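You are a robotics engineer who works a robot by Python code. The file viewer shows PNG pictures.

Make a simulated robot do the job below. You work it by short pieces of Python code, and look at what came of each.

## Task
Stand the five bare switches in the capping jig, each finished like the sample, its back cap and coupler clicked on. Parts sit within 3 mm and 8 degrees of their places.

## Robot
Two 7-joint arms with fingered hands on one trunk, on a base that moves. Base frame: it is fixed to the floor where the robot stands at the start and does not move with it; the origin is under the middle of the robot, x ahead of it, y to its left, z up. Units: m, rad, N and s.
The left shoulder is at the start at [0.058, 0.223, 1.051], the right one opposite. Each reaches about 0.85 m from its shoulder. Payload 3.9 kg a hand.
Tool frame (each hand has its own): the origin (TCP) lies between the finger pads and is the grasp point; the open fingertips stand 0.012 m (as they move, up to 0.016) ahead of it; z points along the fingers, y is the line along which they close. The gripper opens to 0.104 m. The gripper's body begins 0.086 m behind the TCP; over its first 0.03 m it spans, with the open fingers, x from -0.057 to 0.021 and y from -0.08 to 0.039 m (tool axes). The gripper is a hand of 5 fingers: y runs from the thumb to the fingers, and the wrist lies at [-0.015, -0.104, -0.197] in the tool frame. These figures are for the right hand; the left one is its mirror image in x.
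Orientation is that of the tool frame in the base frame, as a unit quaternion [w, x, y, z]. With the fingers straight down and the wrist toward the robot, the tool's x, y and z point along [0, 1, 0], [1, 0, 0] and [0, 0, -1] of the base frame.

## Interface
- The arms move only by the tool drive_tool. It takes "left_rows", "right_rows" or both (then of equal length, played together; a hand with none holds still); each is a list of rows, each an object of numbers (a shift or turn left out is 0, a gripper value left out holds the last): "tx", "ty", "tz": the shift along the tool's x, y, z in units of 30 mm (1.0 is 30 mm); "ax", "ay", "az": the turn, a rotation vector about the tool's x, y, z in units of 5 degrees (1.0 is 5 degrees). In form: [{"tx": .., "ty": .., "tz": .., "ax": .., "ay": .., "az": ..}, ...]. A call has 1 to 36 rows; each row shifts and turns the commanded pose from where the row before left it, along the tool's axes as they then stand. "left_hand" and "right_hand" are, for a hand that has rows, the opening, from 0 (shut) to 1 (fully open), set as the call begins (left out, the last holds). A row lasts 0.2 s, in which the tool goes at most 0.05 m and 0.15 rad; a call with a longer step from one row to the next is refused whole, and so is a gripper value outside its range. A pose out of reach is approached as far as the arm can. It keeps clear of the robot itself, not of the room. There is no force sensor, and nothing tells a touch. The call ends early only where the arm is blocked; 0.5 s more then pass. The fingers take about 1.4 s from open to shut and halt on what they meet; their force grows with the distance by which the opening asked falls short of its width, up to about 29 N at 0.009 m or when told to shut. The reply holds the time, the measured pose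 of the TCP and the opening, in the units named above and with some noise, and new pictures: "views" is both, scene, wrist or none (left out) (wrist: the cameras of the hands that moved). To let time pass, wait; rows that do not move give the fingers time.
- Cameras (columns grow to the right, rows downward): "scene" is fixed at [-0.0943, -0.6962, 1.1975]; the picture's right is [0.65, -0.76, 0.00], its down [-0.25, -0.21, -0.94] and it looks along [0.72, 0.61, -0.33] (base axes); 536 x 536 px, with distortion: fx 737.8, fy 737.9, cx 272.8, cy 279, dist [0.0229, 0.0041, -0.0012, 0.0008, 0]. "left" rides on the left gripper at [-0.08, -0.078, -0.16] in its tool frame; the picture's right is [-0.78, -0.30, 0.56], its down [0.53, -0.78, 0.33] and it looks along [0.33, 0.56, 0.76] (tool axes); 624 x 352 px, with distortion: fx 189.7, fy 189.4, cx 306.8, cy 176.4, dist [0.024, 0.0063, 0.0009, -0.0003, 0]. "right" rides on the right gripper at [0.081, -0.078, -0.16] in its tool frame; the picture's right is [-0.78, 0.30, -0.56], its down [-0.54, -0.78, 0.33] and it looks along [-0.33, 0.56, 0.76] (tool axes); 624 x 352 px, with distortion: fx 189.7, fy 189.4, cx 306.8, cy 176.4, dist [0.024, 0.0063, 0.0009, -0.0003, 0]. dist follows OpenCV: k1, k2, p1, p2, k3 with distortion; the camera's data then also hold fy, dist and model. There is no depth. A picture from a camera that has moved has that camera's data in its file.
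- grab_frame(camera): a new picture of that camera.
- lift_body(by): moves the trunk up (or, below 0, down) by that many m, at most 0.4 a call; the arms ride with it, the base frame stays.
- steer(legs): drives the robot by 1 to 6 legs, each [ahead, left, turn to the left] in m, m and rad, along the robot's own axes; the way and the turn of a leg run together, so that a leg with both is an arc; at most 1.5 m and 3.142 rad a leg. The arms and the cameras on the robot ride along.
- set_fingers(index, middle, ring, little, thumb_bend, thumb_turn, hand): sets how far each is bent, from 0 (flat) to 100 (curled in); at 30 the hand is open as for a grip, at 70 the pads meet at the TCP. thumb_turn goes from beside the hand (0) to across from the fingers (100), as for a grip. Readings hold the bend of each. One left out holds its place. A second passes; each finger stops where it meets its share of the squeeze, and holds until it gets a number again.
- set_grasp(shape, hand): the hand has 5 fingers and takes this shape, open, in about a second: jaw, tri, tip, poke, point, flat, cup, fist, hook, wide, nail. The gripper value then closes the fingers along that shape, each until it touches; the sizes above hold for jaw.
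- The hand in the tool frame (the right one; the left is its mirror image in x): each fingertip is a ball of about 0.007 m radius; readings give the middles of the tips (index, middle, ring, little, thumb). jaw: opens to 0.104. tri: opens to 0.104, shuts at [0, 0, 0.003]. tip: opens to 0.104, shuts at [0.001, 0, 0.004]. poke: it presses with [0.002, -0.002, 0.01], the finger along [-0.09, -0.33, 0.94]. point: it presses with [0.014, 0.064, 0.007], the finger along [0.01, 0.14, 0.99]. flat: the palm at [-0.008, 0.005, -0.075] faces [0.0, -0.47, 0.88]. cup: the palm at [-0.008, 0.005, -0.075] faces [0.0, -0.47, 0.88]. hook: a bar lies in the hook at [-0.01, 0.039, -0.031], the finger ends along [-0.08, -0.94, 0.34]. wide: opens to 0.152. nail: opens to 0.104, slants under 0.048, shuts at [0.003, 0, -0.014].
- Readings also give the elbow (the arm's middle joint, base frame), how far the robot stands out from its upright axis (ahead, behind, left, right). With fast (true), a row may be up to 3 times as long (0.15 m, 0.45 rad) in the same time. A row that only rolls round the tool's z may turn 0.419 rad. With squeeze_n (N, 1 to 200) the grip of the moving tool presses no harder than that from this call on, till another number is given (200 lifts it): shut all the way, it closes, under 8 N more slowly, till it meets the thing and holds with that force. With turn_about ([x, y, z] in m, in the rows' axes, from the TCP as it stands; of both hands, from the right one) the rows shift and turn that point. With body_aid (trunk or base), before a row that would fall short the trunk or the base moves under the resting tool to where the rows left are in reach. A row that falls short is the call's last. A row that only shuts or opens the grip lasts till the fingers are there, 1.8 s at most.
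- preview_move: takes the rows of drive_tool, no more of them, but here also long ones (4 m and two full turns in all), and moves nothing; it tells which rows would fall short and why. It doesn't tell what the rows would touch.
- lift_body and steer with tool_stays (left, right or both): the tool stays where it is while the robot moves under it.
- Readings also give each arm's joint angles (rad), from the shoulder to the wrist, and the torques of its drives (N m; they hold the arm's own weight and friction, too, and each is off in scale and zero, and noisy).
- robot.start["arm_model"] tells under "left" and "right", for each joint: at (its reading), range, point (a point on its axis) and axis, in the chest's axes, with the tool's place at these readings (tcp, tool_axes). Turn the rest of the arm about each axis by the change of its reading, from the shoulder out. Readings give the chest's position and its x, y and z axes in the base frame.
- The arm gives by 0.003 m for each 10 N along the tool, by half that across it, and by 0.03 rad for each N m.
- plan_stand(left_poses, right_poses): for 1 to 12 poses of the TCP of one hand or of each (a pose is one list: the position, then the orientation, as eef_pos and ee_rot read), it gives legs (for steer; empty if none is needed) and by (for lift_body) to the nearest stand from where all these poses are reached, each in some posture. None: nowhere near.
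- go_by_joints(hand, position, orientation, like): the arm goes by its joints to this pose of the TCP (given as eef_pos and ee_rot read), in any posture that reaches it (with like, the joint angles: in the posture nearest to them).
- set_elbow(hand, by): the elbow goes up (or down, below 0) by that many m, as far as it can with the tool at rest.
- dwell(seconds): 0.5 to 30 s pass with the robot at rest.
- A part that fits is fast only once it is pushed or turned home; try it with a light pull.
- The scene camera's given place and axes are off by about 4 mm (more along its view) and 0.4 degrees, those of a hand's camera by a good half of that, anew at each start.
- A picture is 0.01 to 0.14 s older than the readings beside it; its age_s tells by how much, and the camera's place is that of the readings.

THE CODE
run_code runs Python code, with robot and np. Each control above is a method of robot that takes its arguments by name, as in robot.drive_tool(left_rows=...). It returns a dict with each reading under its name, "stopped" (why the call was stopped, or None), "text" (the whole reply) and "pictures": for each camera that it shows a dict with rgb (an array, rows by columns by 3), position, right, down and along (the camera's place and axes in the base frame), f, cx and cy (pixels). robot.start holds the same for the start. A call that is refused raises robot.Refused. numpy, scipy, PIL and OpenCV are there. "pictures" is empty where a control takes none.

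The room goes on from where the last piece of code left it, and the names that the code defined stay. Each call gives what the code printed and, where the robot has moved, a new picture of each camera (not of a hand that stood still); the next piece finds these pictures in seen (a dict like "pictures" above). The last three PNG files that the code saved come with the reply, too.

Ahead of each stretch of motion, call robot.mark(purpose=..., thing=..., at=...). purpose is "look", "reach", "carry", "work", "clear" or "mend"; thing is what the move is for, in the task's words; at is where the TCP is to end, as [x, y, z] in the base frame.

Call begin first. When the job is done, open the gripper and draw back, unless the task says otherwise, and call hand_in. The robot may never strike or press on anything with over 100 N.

Request:
begin()

```text
The code runs in /workdir/runs/start0.
t: 0.0
left_eef_pos: [0.5538, 0.0819, 1.0857]
left_ee_rot: [-0.001, 0.707, 0.707, 0.0]
left_gripper_width: 0.1035
left_shape: jaw
left_bend: [30.0, 30.0, 30.0, 30.0, 30.0, 97.0]
left_fingertips: [[-0.0055, 0.0572, 0.0028], [0.0107, 0.059, 0.0042], [0.0278, 0.0601, -0.0001], [0.0434, 0.0574, -0.0187], [0.0005, -0.0591, 0.0026]]
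left_joint angles: [1.791, 0.314, -0.848, 1.583, 0.951, -2.011, 0.916]
left_joint torques: [14.59, 0.49, 4.83, -0.1, -0.44, 0.51, -0.04]
left_elbow: [0.3723, 0.3118, 1.0811]
right_eef_pos: [0.3804, -0.3301, 1.1035]
right_ee_rot: [-0.001, 0.707, 0.707, 0.0]
right_gripper_width: 0.1036
right_shape: jaw
right_bend: [30.0, 30.0, 30.0, 30.0, 30.0, 97.0]
right_fingertips: [[0.006, 0.0582, 0.0025], [-0.0114, 0.0585, 0.0032], [-0.0274, 0.0596, 0.0001], [-0.0432, 0.0574, -0.0192], [0.0, -0.0598, 0.0015]]
right_joint angles: [0.417, 2.073, 0.377, 2.082, 1.951, -1.297, 0.651]
right_joint torques: [3.7, 9.5, 7.08, -3.05, -0.51, 0.62, 0.15]
right_elbow: [0.0351, -0.5066, 1.215]
trunk travel left (down, up): [-0.175, 0.216]
robot x, y, heading: [-0.0014, -0.0002, -0.003]
stands out: [0.629, 0.424, 0.385, 0.588]
chest position: [0.0199, -0.0014, 1.0577]
chest axes: [[0.9858, 0.0002, -0.1678], [0.0, 1.0, 0.0013], [0.1678, -0.0013, 0.9858]]
at 0 s; pictures: scene, right, left
```

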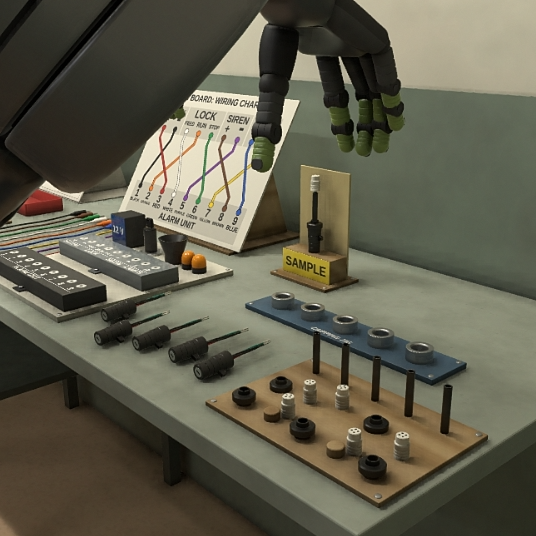

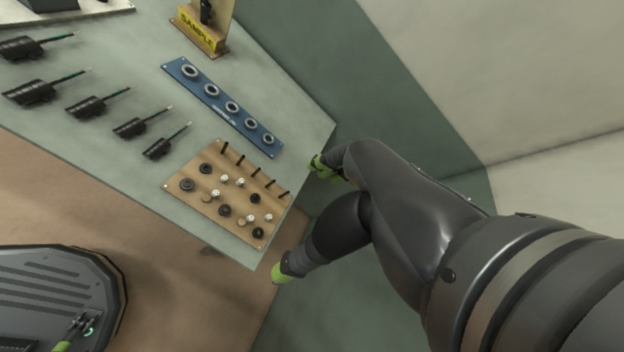

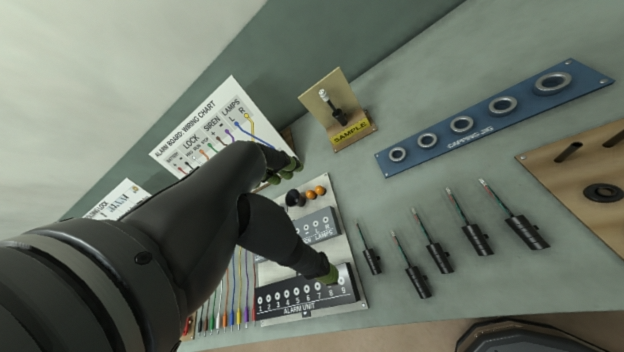

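```python
from PIL import Image
import cv2
print(robot.start.keys())
P=robot.start['pictures']
for k,v in P.items():
    print(k,{a:(b if a!='rgb' else b.shape) for a,b in v.items()})
def crop(rgb,box,s,name):
    x0,y0,x1,y1=box
    im=Image.fromarray(rgb).crop(box).resize((int((x1-x0)*s),int((y1-y0)*s)),Image.BICUBIC)
    im.save(name)
crop(P['scene']['rgb'],(260,150,380,300),7,'a.png')
crop(P['scene']['rgb'],(190,270,500,520),4,'b.png')
crop(P['scene']['rgb'],(80,270,290,400),6,'c.png')
print(robot.start['arm_model'])
```

```text
dict_keys(['stopped', 'text', 't', 'left_eef_pos', 'left_ee_rot', 'left_gripper_width', 'left_shape', 'left_bend', 'left_fingertips', 'left_joint angles', 'left_joint torques', 'left_elbow', 'right_eef_pos', 'right_ee_rot', 'right_gripper_width', 'right_shape', 'right_bend', 'right_fingertips', 'right_joint angles', 'right_joint torques', 'right_elbow', 'trunk travel left (down, up)', 'robot x, y, heading', 'stands out', 'chest position', 'chest axes', 'pictures', 'arm_model'])
scene {'position': array([-0.0943, -0.6962,  1.1975]), 'right': array([ 0.6451, -0.7641,  0.    ]), 'down': array([-0.2507, -0.2117, -0.9446]), 'along': array([ 0.7218,  0.6094, -0.3281]), 'f': 737.8, 'cx': 272.8, 'cy': 279.0, 'fy': 737.9, 'dist': array([ 0.0229,  0.0041, -0.0012,  0.0008,  0.    ]), 'model': 'radial', 'age_s': 0.044, 'rgb': (536, 536, 3)}
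right {'position': array([ 0.3028, -0.2495,  1.2627]), 'right': array([ 0.2971, -0.7758,  0.5566]), 'down': array([-0.777 , -0.5353, -0.3313]), 'along': array([ 0.555 , -0.3341, -0.7618]), 'f': 189.7, 'cx': 306.8, 'cy': 176.4, 'fy': 189.4, 'dist': array([ 0.024 ,  0.0063,  0.0009, -0.0003,  0.    ]), 'model': 'radial', 'age_s': 0.025, 'rgb': (352, 624, 3)}
left {'position': array([0.4745, 0.0022, 1.2463]), 'right': array([-0.2981, -0.7756, -0.5565]), 'down': array([-0.778 ,  0.5352, -0.3291]), 'along': array([ 0.553 ,  0.3348, -0.7629]), 'f': 189.7, 'cx': 306.8, 'cy': 176.4, 'fy': 189.4, 'dist': array([ 0.024 ,  0.0063,  0.0009, -0.0003,  0.    ]), 'model': 'radial', 'age_s': 0.022, 'rgb': (352, 624, 3)}
{'left': {'at': [1.79141, 0.31346, -0.84858, 1.58371, 0.95051, -2.01062, 0.91647], 'range': [[-1.15192, 2.96706], [-0.40143, 2.56563], [-2.56563, 2.56563], [0.03491, 2.51327], [-2.86234, 2.86234], [-2.00713, 2.00713], [-3.00197, 3.00197]], 'point': [[0.0386, 0.1549, 0.0003], [0.0386, 0.2244, 0.0002], [0.1298, 0.2547, 0.0207], [0.3442, 0.3112, 0.0825], [0.3694, 0.2478, 0.154], [0.3834, 0.1004, 0.2967], [0.4234, 0.1003, 0.259]], 'axis': [[-0.0002, -1.0, 0.0013], [-0.22, 0.0013, 0.9755], [-0.928, -0.3084, -0.2089], [0.3638, -0.6298, -0.6863], [-0.0681, 0.7168, -0.6939], [-0.5445, -0.6095, -0.5762], [-0.7274, 0.0012, 0.6862]], 'slides': [False, False, False, False, False, False, False], 'tcp': [0.5195, 0.0851, 0.1199], 'tool_axes': [[0.0001, 1.0, -0.0016], [0.9858, 0.0002, 0.168], [0.168, -0.0016, -0.9858]]}, 'right': {'at': [0.41766, 2.07328, 0.37699, 2.08165, 1.95163, -1.29713, 0.65014], 'range': [[-1.15192, 2.96706], [-0.40143, 2.56563], [-2.56563, 2.56563], [0.03491, 2.51327], [-2.86234, 2.86234], [-2.00713, 2.00713], [-3.00197, 3.00197]], 'point': [[0.0385, -0.1522, 0.0006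], [0.0385, -0.2217, 0.0007], [0.0192, -0.3078, 0.0441], [-0.0114, -0.5051, 0.1587], [0.0621, -0.4621, 0.2089], [0.2107, -0.3422, 0.2852], [0.2507, -0.3422, 0.2474]], 'axis': [[-0.0002, -1.0, 0.0013], [-0.9135, -0.0003, -0.4069], [-0.1961, -0.8758, 0.441], [-0.6677, 0.4486, 0.5941], [0.7223, 0.5835, 0.3712], [0.4154, -0.7952, 0.4416], [0.7275, -0.001, -0.6861]], 'slides': [False, False, False, False, False, False, False], 'tcp': [0.3468, -0.3274, 0.1083], 'tool_axes': [[-0.0001, 1.0, -0.0016], [0.9858, 0.0004, 0.1681], [0.1681, -0.0015, -0.9858]]}}
at 0 s; pictures: a.png, b.png, c.png
```

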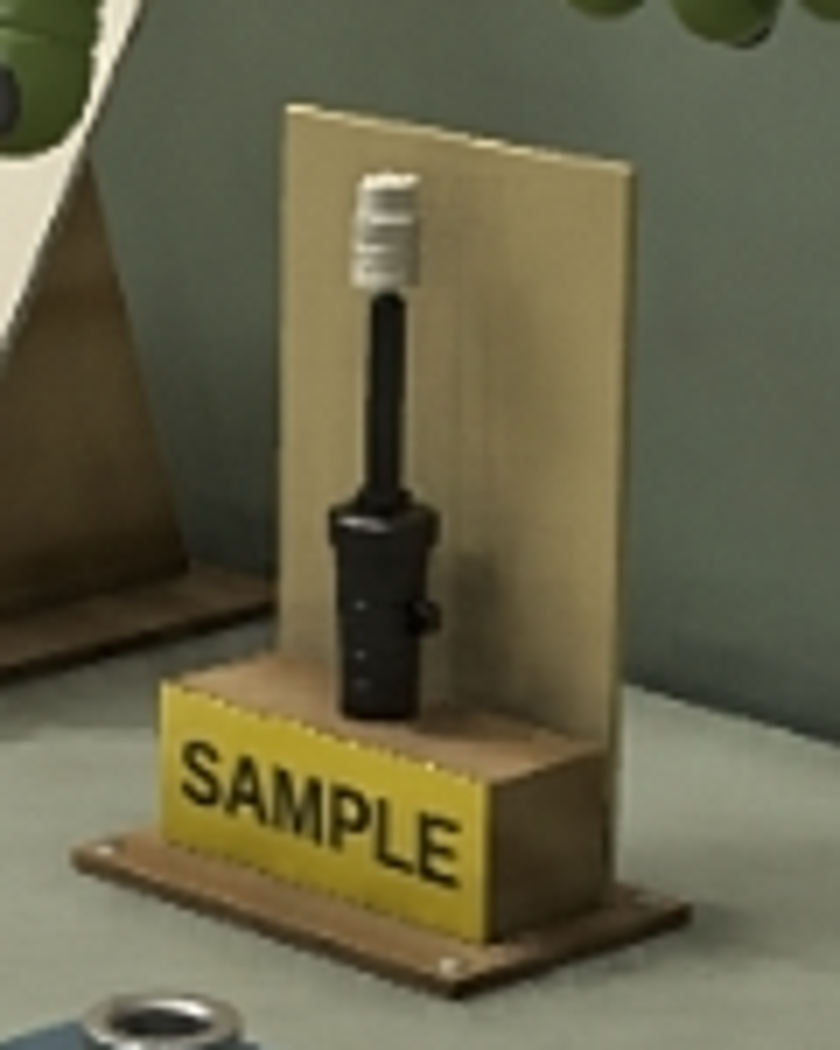

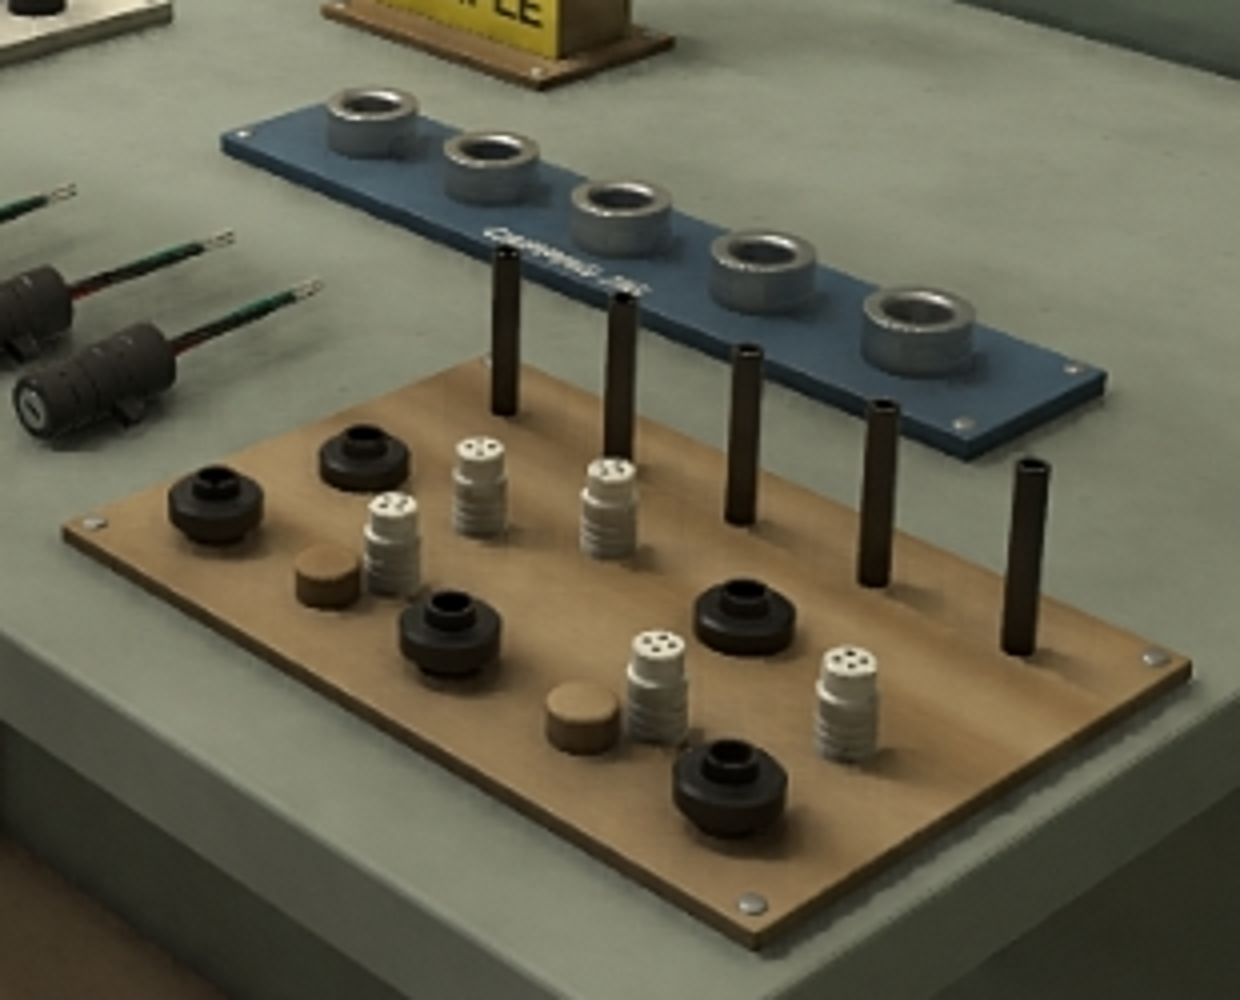

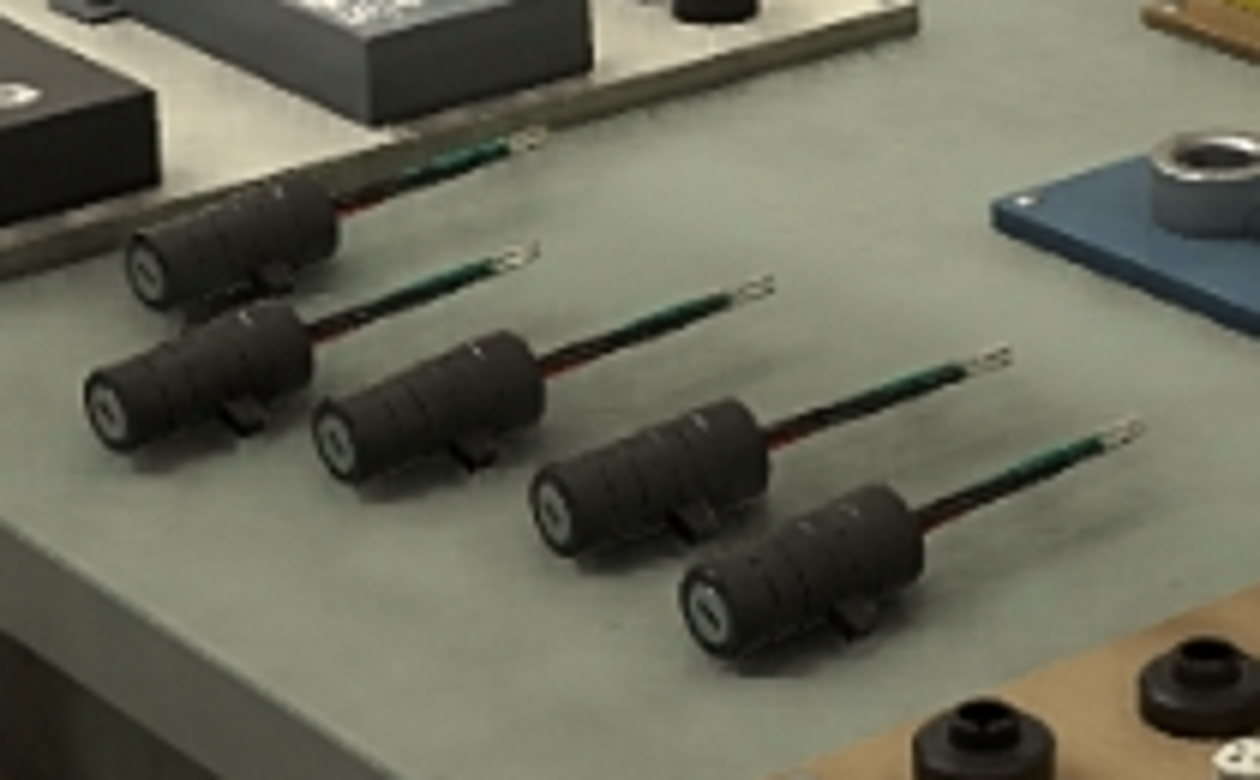

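```python
import time
def grab(cam,n=6):
    acc=None
    for i in range(n):
        r=robot.grab_frame(camera=cam)
        p=r['pictures'][cam] if 'pictures' in r else r
        a=p['rgb'].astype(np.float32)
        acc=a if acc is None else acc+a
    p=dict(p); p['rgb']=np.clip(acc/n+.5,0,255).astype(np.uint8); p['f32']=acc/n
    return p
t0=time.time()
S0=grab('scene',8); R0=grab('right',8); L0=grab('left',8)
print(time.time()-t0)
def crop(rgb,box,s,name,gam=1.0,grid=0):
    x0,y0,x1,y1=box
    a=rgb[y0:y1,x0:x1].astype(np.float32)/255
    a=cv2.resize(a,None,fx=s,fy=s,interpolation=cv2.INTER_CUBIC)
    a=(np.clip(a,0,1)**gam*255).astype(np.uint8).copy()
    if grid:
        for x in range((x0//grid+1)*grid,x1,grid):
            X=int((x-x0+.5)*s); cv2.line(a,(X,0),(X,8),(255,255,0),1); cv2.putText(a,str(x),(X-12,20),0,.4,(255,255,0),1)
        for y in range((y0//grid+1)*grid,y1,grid):
            Y=int((y-y0+.5)*s); cv2.line(a,(0,Y),(8,Y),(255,255,0),1); cv2.putText(a,str(y),(10,Y+4),0,.4,(255,255,0),1)
    if name: Image.fromarray(a).save(name)
    return a
crop(S0['rgb'],(220,360,430,490),6,'a.png',.6,10)
crop(R0['rgb'],(0,0,320,280),4,'b.png',.7,20)
crop(L0['rgb'],(290,50,624,310),4,'c.png',.7,20)
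```

```text
13.201992750167847
at 0 s; pictures: a.png, b.png, c.png
```

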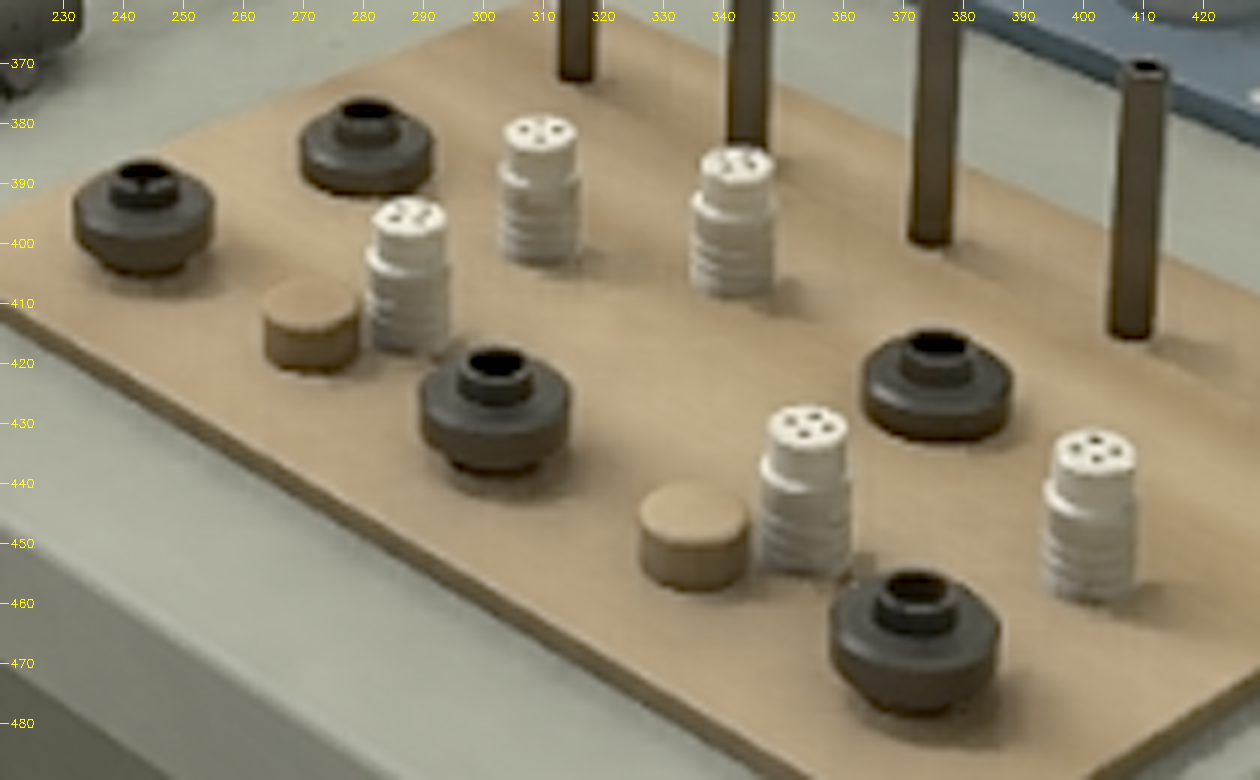

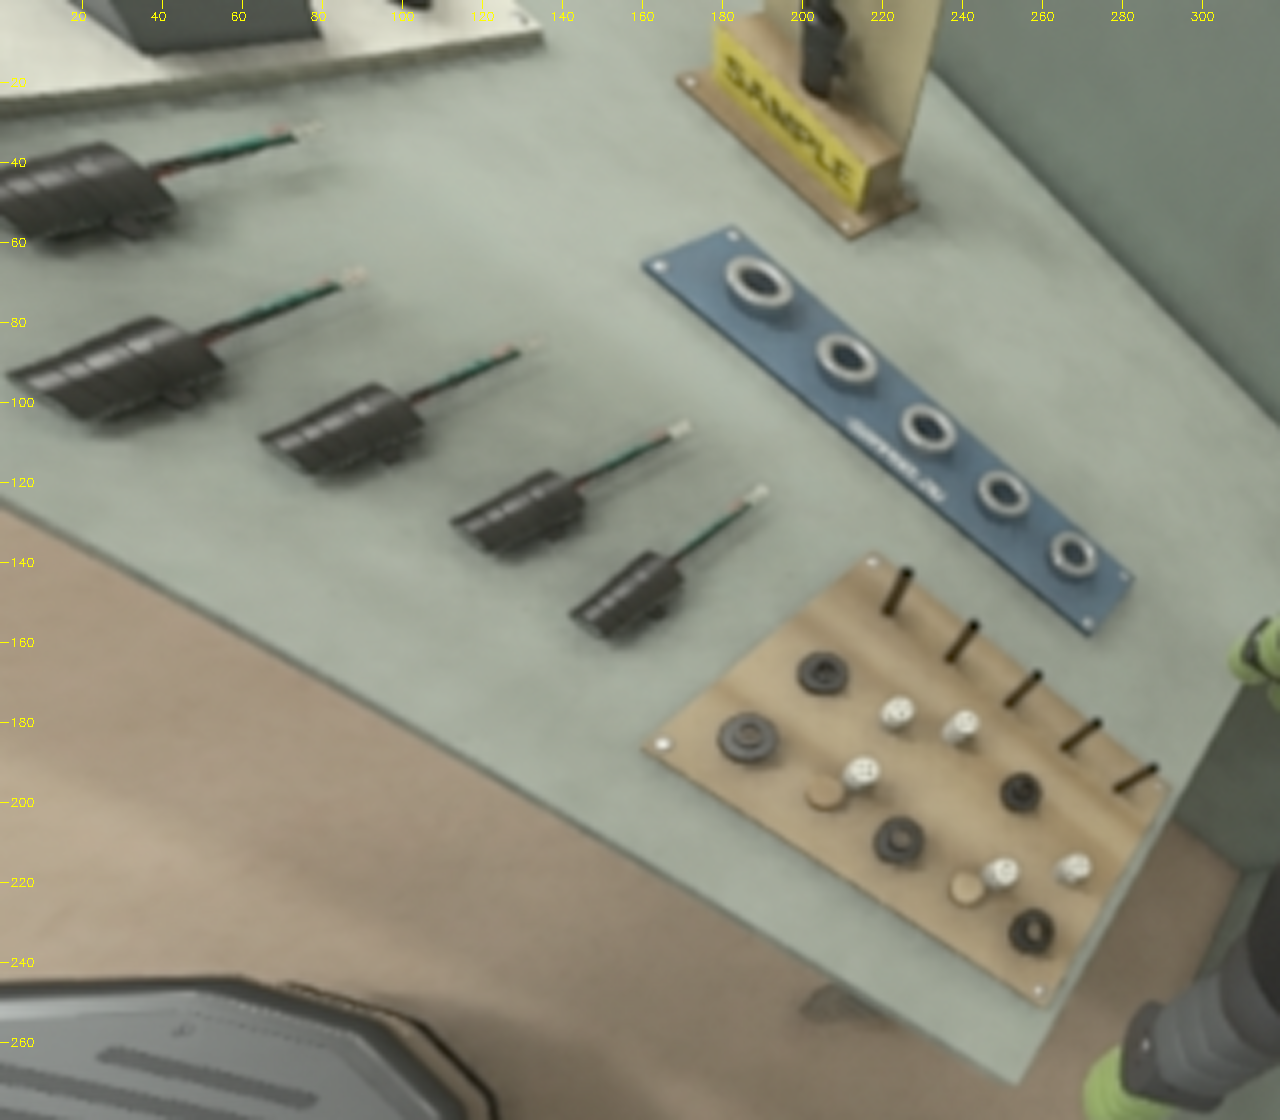

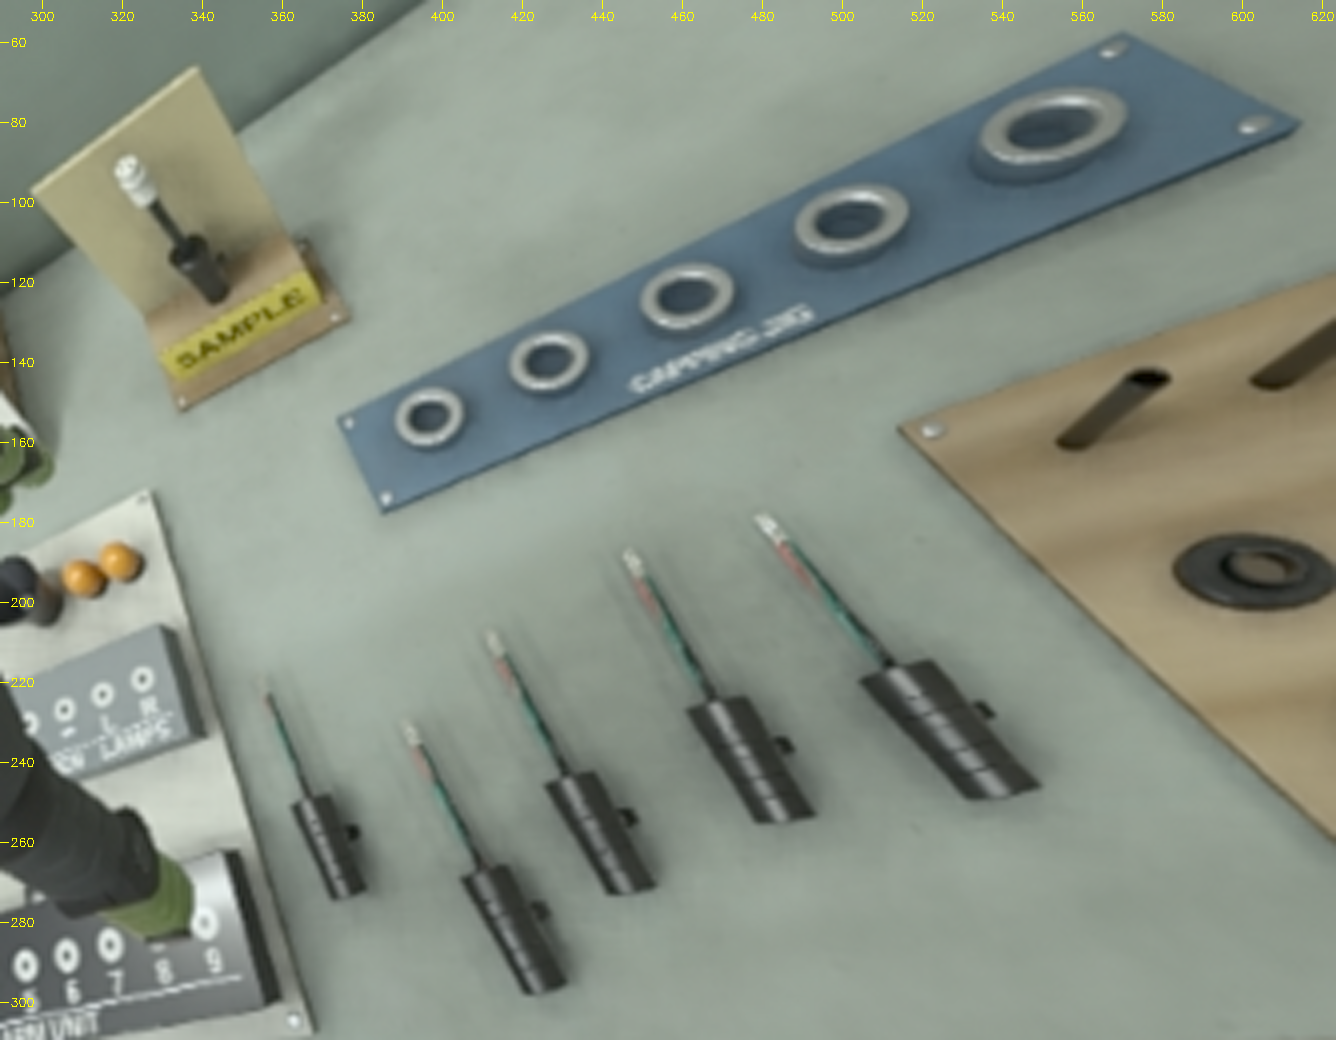

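```python
from scipy.spatial.transform import Rotation as Rot
from scipy.optimize import least_squares
np.set_printoptions(precision=4,suppress=True,linewidth=150)
def camR(p): 
    M=np.array([p['right'],p['down'],p['along']]); U,_,Vt=np.linalg.svd(M); return U@Vt
def Kof(p): return np.array([[p['f'],0,p['cx']],[0,p['fy'],p['cy']],[0,0,1.]])
def proj(p,X):
    X=np.atleast_2d(X).astype(float); c=(X-p['position'])@camR(p).T
    x=c[:,0]/c[:,2]; y=c[:,1]/c[:,2]; k1,k2,p1,p2,k3=p['dist']; r2=x*x+y*y
    d=1+k1*r2+k2*r2*r2+k3*r2**3
    xd=x*d+2*p1*x*y+p2*(r2+2*x*x); yd=y*d+p1*(r2+2*y*y)+2*p2*x*y
    o=np.stack([p['f']*xd+p['cx'],p['fy']*yd+p['cy']],1)
    return o[0] if len(o)==1 else o
def ray(p,uv):
    n=cv2.undistortPointsIter(np.array([[uv]],float),Kof(p),np.array(p['dist'],float),None,None,(3,100,1e-10))[0,0]
    d=camR(p).T@np.array([n[0],n[1],1]); return d/np.linalg.norm(d)
def onz(p,uv,z):
    d=ray(p,uv); return p['position']+d*(z-p['position'][2])/d[2]
def tri(obs):
    A=np.zeros((3,3));b=np.zeros(3)
    for p,uv in obs:
        d=ray(p,uv); M=np.eye(3)-np.outer(d,d); A+=M; b+=M@p['position']
    X=np.linalg.solve(A,b)
    r=least_squares(lambda X:np.concatenate([proj(p,X)-uv for p,uv in obs]),X)
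    return r.x,r.fun
def blob(p,uv,r=3,sign=1):
    g=p['f32'].mean(2) if 'f32' in p else p['rgb'].mean(2)
    u,v=uv
    for it in range(3):
        x0,y0=int(round(u)),int(round(v))
        w=sign*g[y0-r:y0+r+1,x0-r:x0+r+1]; w=w-np.median(w); w=np.clip(w-0.3*w.max(),0,None)
        ys,xs=np.mgrid[y0-r:y0+r+1,x0-r:x0+r+1]
        u,v=(w*xs).sum()/w.sum(),(w*ys).sum()/w.sum()
    return np.array([u,v])
pts={'jigFL':[(S0,(251,303)),(R0,(164,66)),(L0,(386,174))],
'jigBL':[(R0,(182.5,58)),(L0,(376.5,155))],
'jigFR':[(S0,(430.5,376)),(R0,(271,155)),(L0,(603,81))],
'jigBR':[(S0,(458,362)),(R0,(280.5,143.5)),(L0,(568,61.5))],
'trayFL':[(S0,(213,400.5)),(R0,(165,185))],
'trayBL':[(R0,(217.5,140)),(L0,(522.5,157))],
'trayFR':[(S0,(378,496)),(R0,(259,247))],
'smpFL':[(S0,(275,272)),(R0,(171.5,20)),(L0,(335,150))],
'smpFR':[(S0,(324,288)),(R0,(211,56)),(L0,(373,128.5))]}
OBS={}
for k,o in pts.items():
    o2=[(p,blob(p,uv,2)) for p,uv in o]; OBS[k]=o2
    X,res=tri(o2); print(k,X,res.round(2),[uv.round(1) for p,uv in o2])
crop(S0['rgb'],(240,280,470,440),6,'a.png',.7,10)
crop(S0['rgb'],(290,165,345,265),11,'b.png',.55,10)
```

```text
jigFL [0.6761 0.0039 0.7977] [-2.28  0.33  2.1   0.03 -0.35 -1.22] [array([250. , 302.7]), array([164.3,  66. ]), array([386.1, 174.2])]
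jigBL [ 0.7284 -0.001   0.801 ] [ 0.27 -0.16  0.03  0.32] [array([182.3,  57.6]), array([376.1, 155.2])]
jigFR [ 0.6316 -0.3252  0.7984] [-1.43  0.84  0.89  0.58 -0.4  -1.79] [array([429.3, 375.8]), array([271.4, 155.2]), array([601.6,  81.9])]
jigBR [ 0.69   -0.333   0.7985] [-0.83  0.18 -1.25  3.01 -0.93 -2.31] [array([457.6, 362. ]), array([283. , 140.9]), array([566.6,  63. ])]
trayFL [ 0.423  -0.1687  0.7984] [-1.41  0.16  1.96 -0.62] [array([212.3, 400.1]), array([165.1, 185.5])]
trayBL [ 0.5756 -0.1862  0.7994] [ 0.02 -0.01  0.    0.01] [array([217.5, 140. ]), array([521.7, 157.5])]
trayFR [ 0.3917 -0.4052  0.7982] [-0.43  0.17  1.11 -0.35] [array([375.6, 496.1]), array([259. , 247.2])]
smpFL [0.8282 0.0844 0.7936] [-1.88  0.65  1.77 -0.43 -0.14 -1.23] [array([273.9, 269.7]), array([172.2,  19.9]), array([334.6, 150.2])]
smpFR [ 0.8119 -0.0345  0.7935] [-1.62  0.52  1.78  0.24 -0.55 -1.19] [array([323.4, 287.4]), array([211. ,  55.9]), array([373.3, 128.9])]
at 0 s; pictures: a.png, b.png
```

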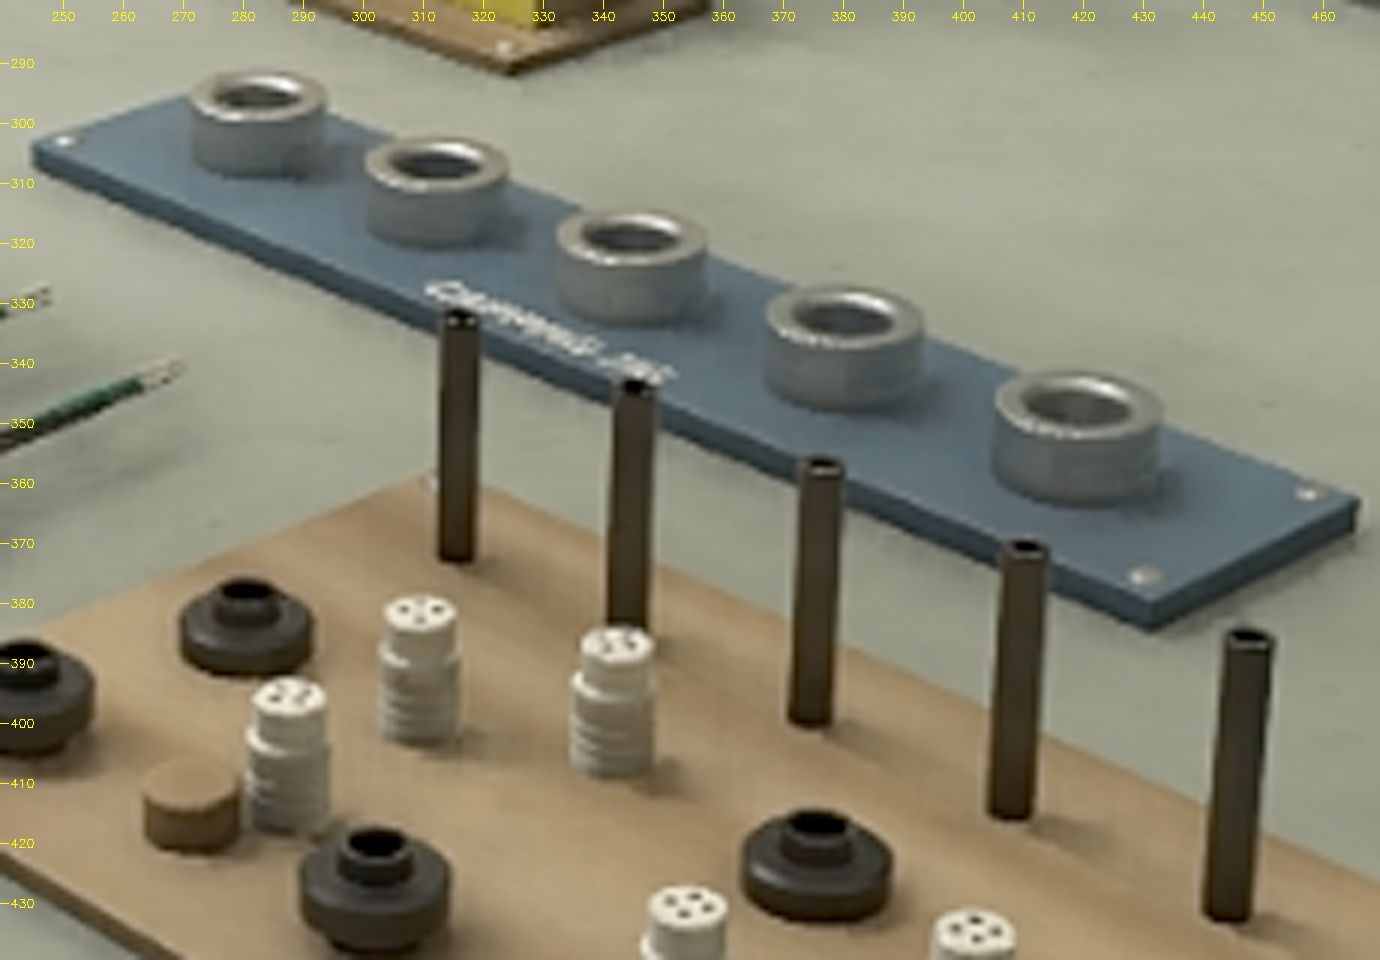

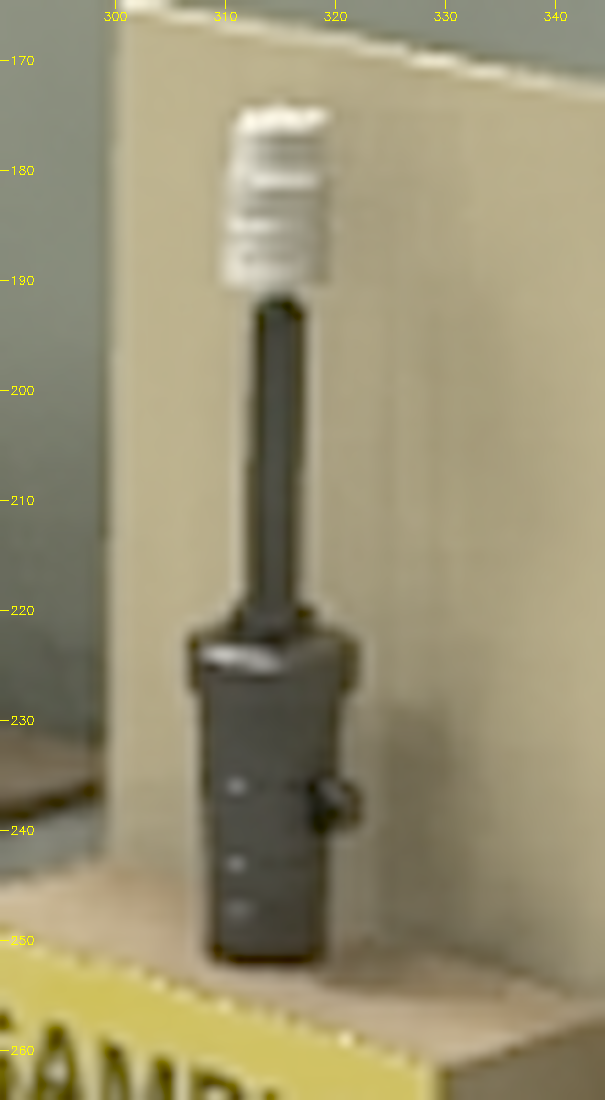

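```python
crop(S0['rgb'],(185,325,280,390),14,'a.png',.55,10)
crop(L0['rgb'],(435,170,555,262),11,'b.png',.6,10)
crop(R0['rgb'],(105,100,200,165),14,'c.png',.6,10)
```

```text
at 0 s; pictures: a.png, b.png, c.png
```

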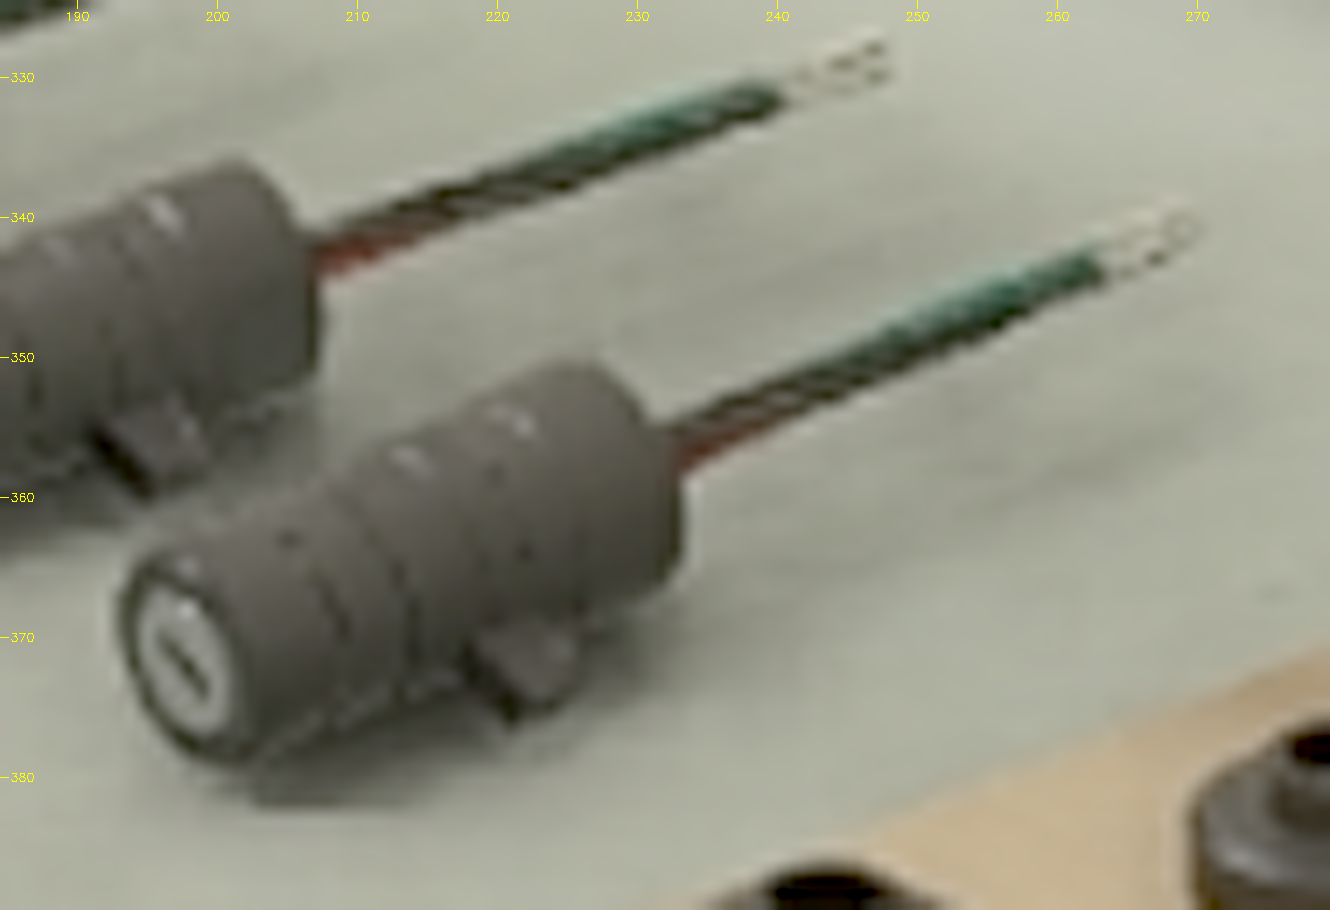

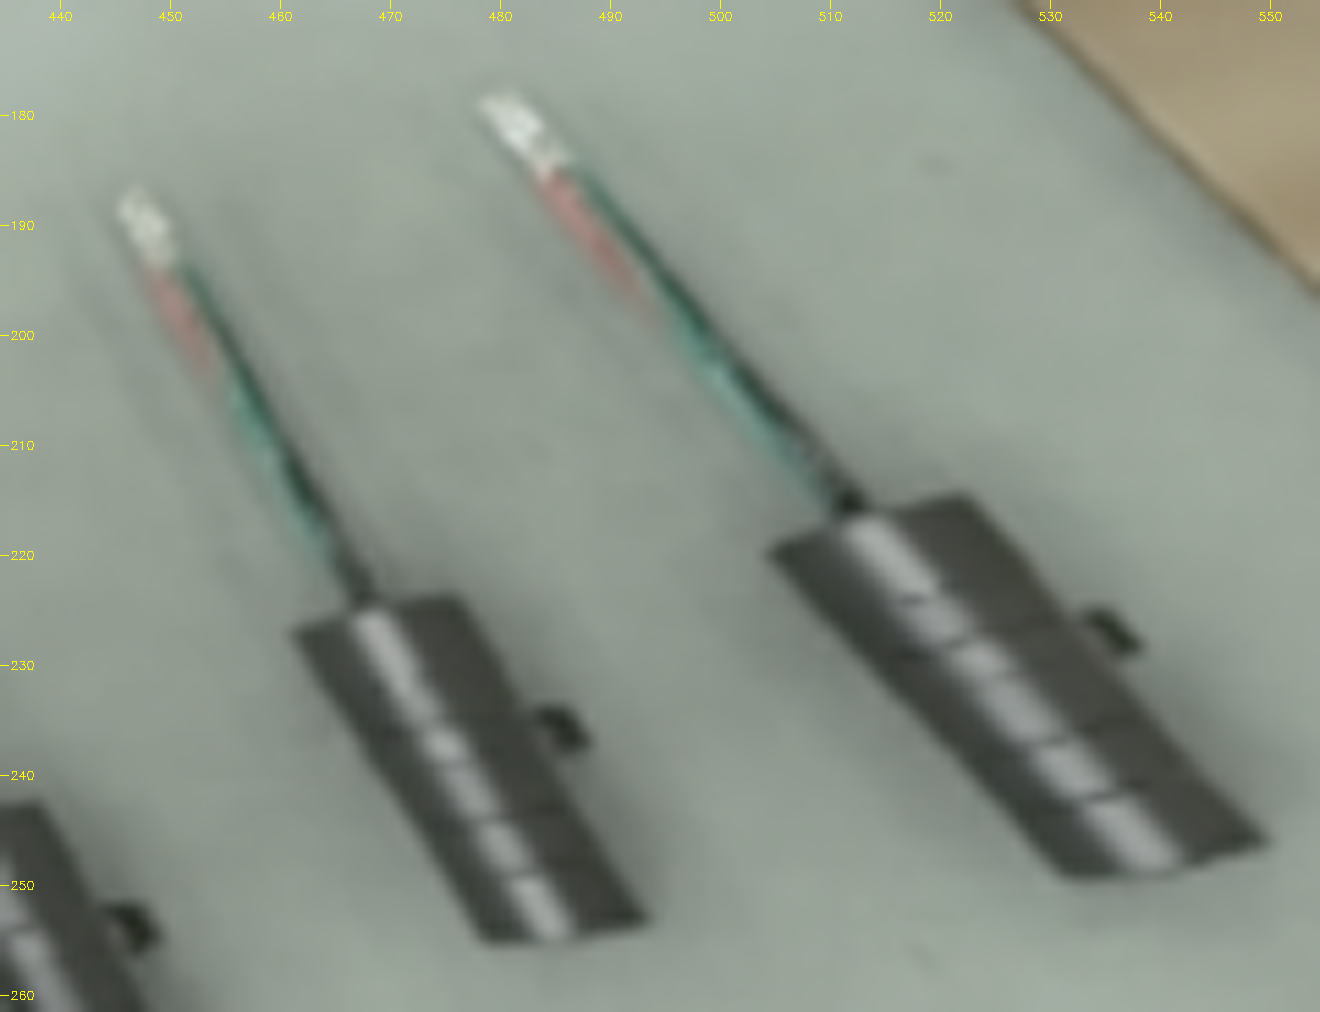

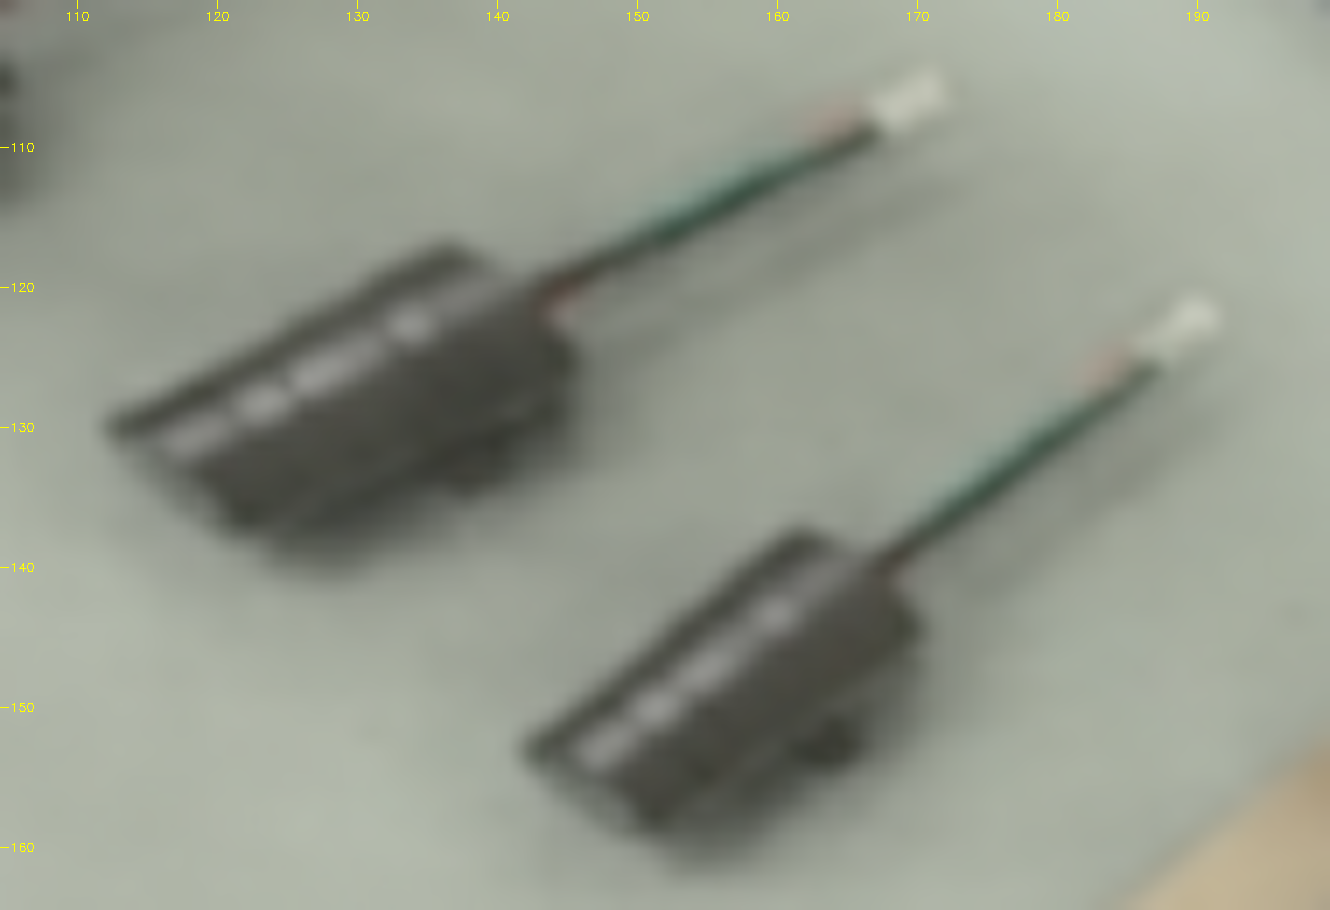

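```python
for i in range(4):
    r=robot.grab_frame(camera='right')
    p=r['pictures']['right']
    print(r.get('right_eef_pos'),r.get('right_ee_rot'),p['position'],p['right'],p['along'],r.get('t'))
print(r['text'])
print(type(r.get('right_eef_pos')))
for nm,o in {'tip5':[(S0,(269.5,340.3)),(L0,(480,178.5)),(R0,(190.5,121.3))],
 'ins5':[(S0,(263,343.5)),(L0,(485.8,185)),(R0,(186,124.5))],
 'key5':[(S0,(197.6,372)),(L0,(540,248.5)),(R0,(146,156))],
 'tip4':[(S0,(248,328.5)),(L0,(446.5,187)),(R0,(171.5,105.7))],
 'ring1':[(S0,(282.3,295.3)),(L0,(396.7,153.8)),(R0,(189,70))],
 'ring5':[(S0,(419,347)),(L0,(552.5,81)),(R0,(268,138))],
 'slv1':[(S0,(316.3,332.3)),(L0,(576.7,144)),(R0,(226.3,142.3))],
 'smptop':[(S0,(315,175.2)),(L0,(321,90.5))],
 }.items():
    X,res=tri(o); print(nm,X,res.round(1))
```

```text
None None [ 0.3028 -0.2495  1.2627] [ 0.2971 -0.7758  0.5566] [ 0.555  -0.3341 -0.7618] None
None None [ 0.3028 -0.2495  1.2627] [ 0.2971 -0.7758  0.5566] [ 0.555  -0.3341 -0.7618] None
None None [ 0.3028 -0.2495  1.2627] [ 0.2971 -0.7758  0.5566] [ 0.555  -0.3341 -0.7618] None
None None [ 0.3028 -0.2495  1.2627] [ 0.2971 -0.7758  0.5566] [ 0.555  -0.3341 -0.7618] None
taken
<class 'NoneType'>
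tip5 [ 0.5747 -0.122   0.8066] [-2.2  0.1 -0.5 -1.8  1.7  1.2]
ins5 [ 0.5614 -0.1212  0.8063] [-2.9  0.2 -0.5 -2.1  2.3  1.4]
key5 [ 0.4546 -0.11    0.8026] [-3.2  0.1  0.2 -2.3  1.7  0.5]
tip4 [ 0.5863 -0.0729  0.8058] [-2.7  0.3 -0.4 -1.3  2.6  0.3]
ring1 [ 0.6997 -0.0401  0.8133] [-2.2  0.5 -0.5 -1.3  2.2  0.2]
ring5 [ 0.665  -0.2912  0.8145] [-1.4  0.7 -0.5 -1.5  1.4  0.7]
slv1 [ 0.5528 -0.2142  0.8504] [-2.   0.4 -0.4 -1.6  1.6  1.1]
smptop [0.8563 0.0172 0.9632] [-0.2  0.2 -0.1 -0.3]
at 0 s; pictures: none, as the robot has not moved
```

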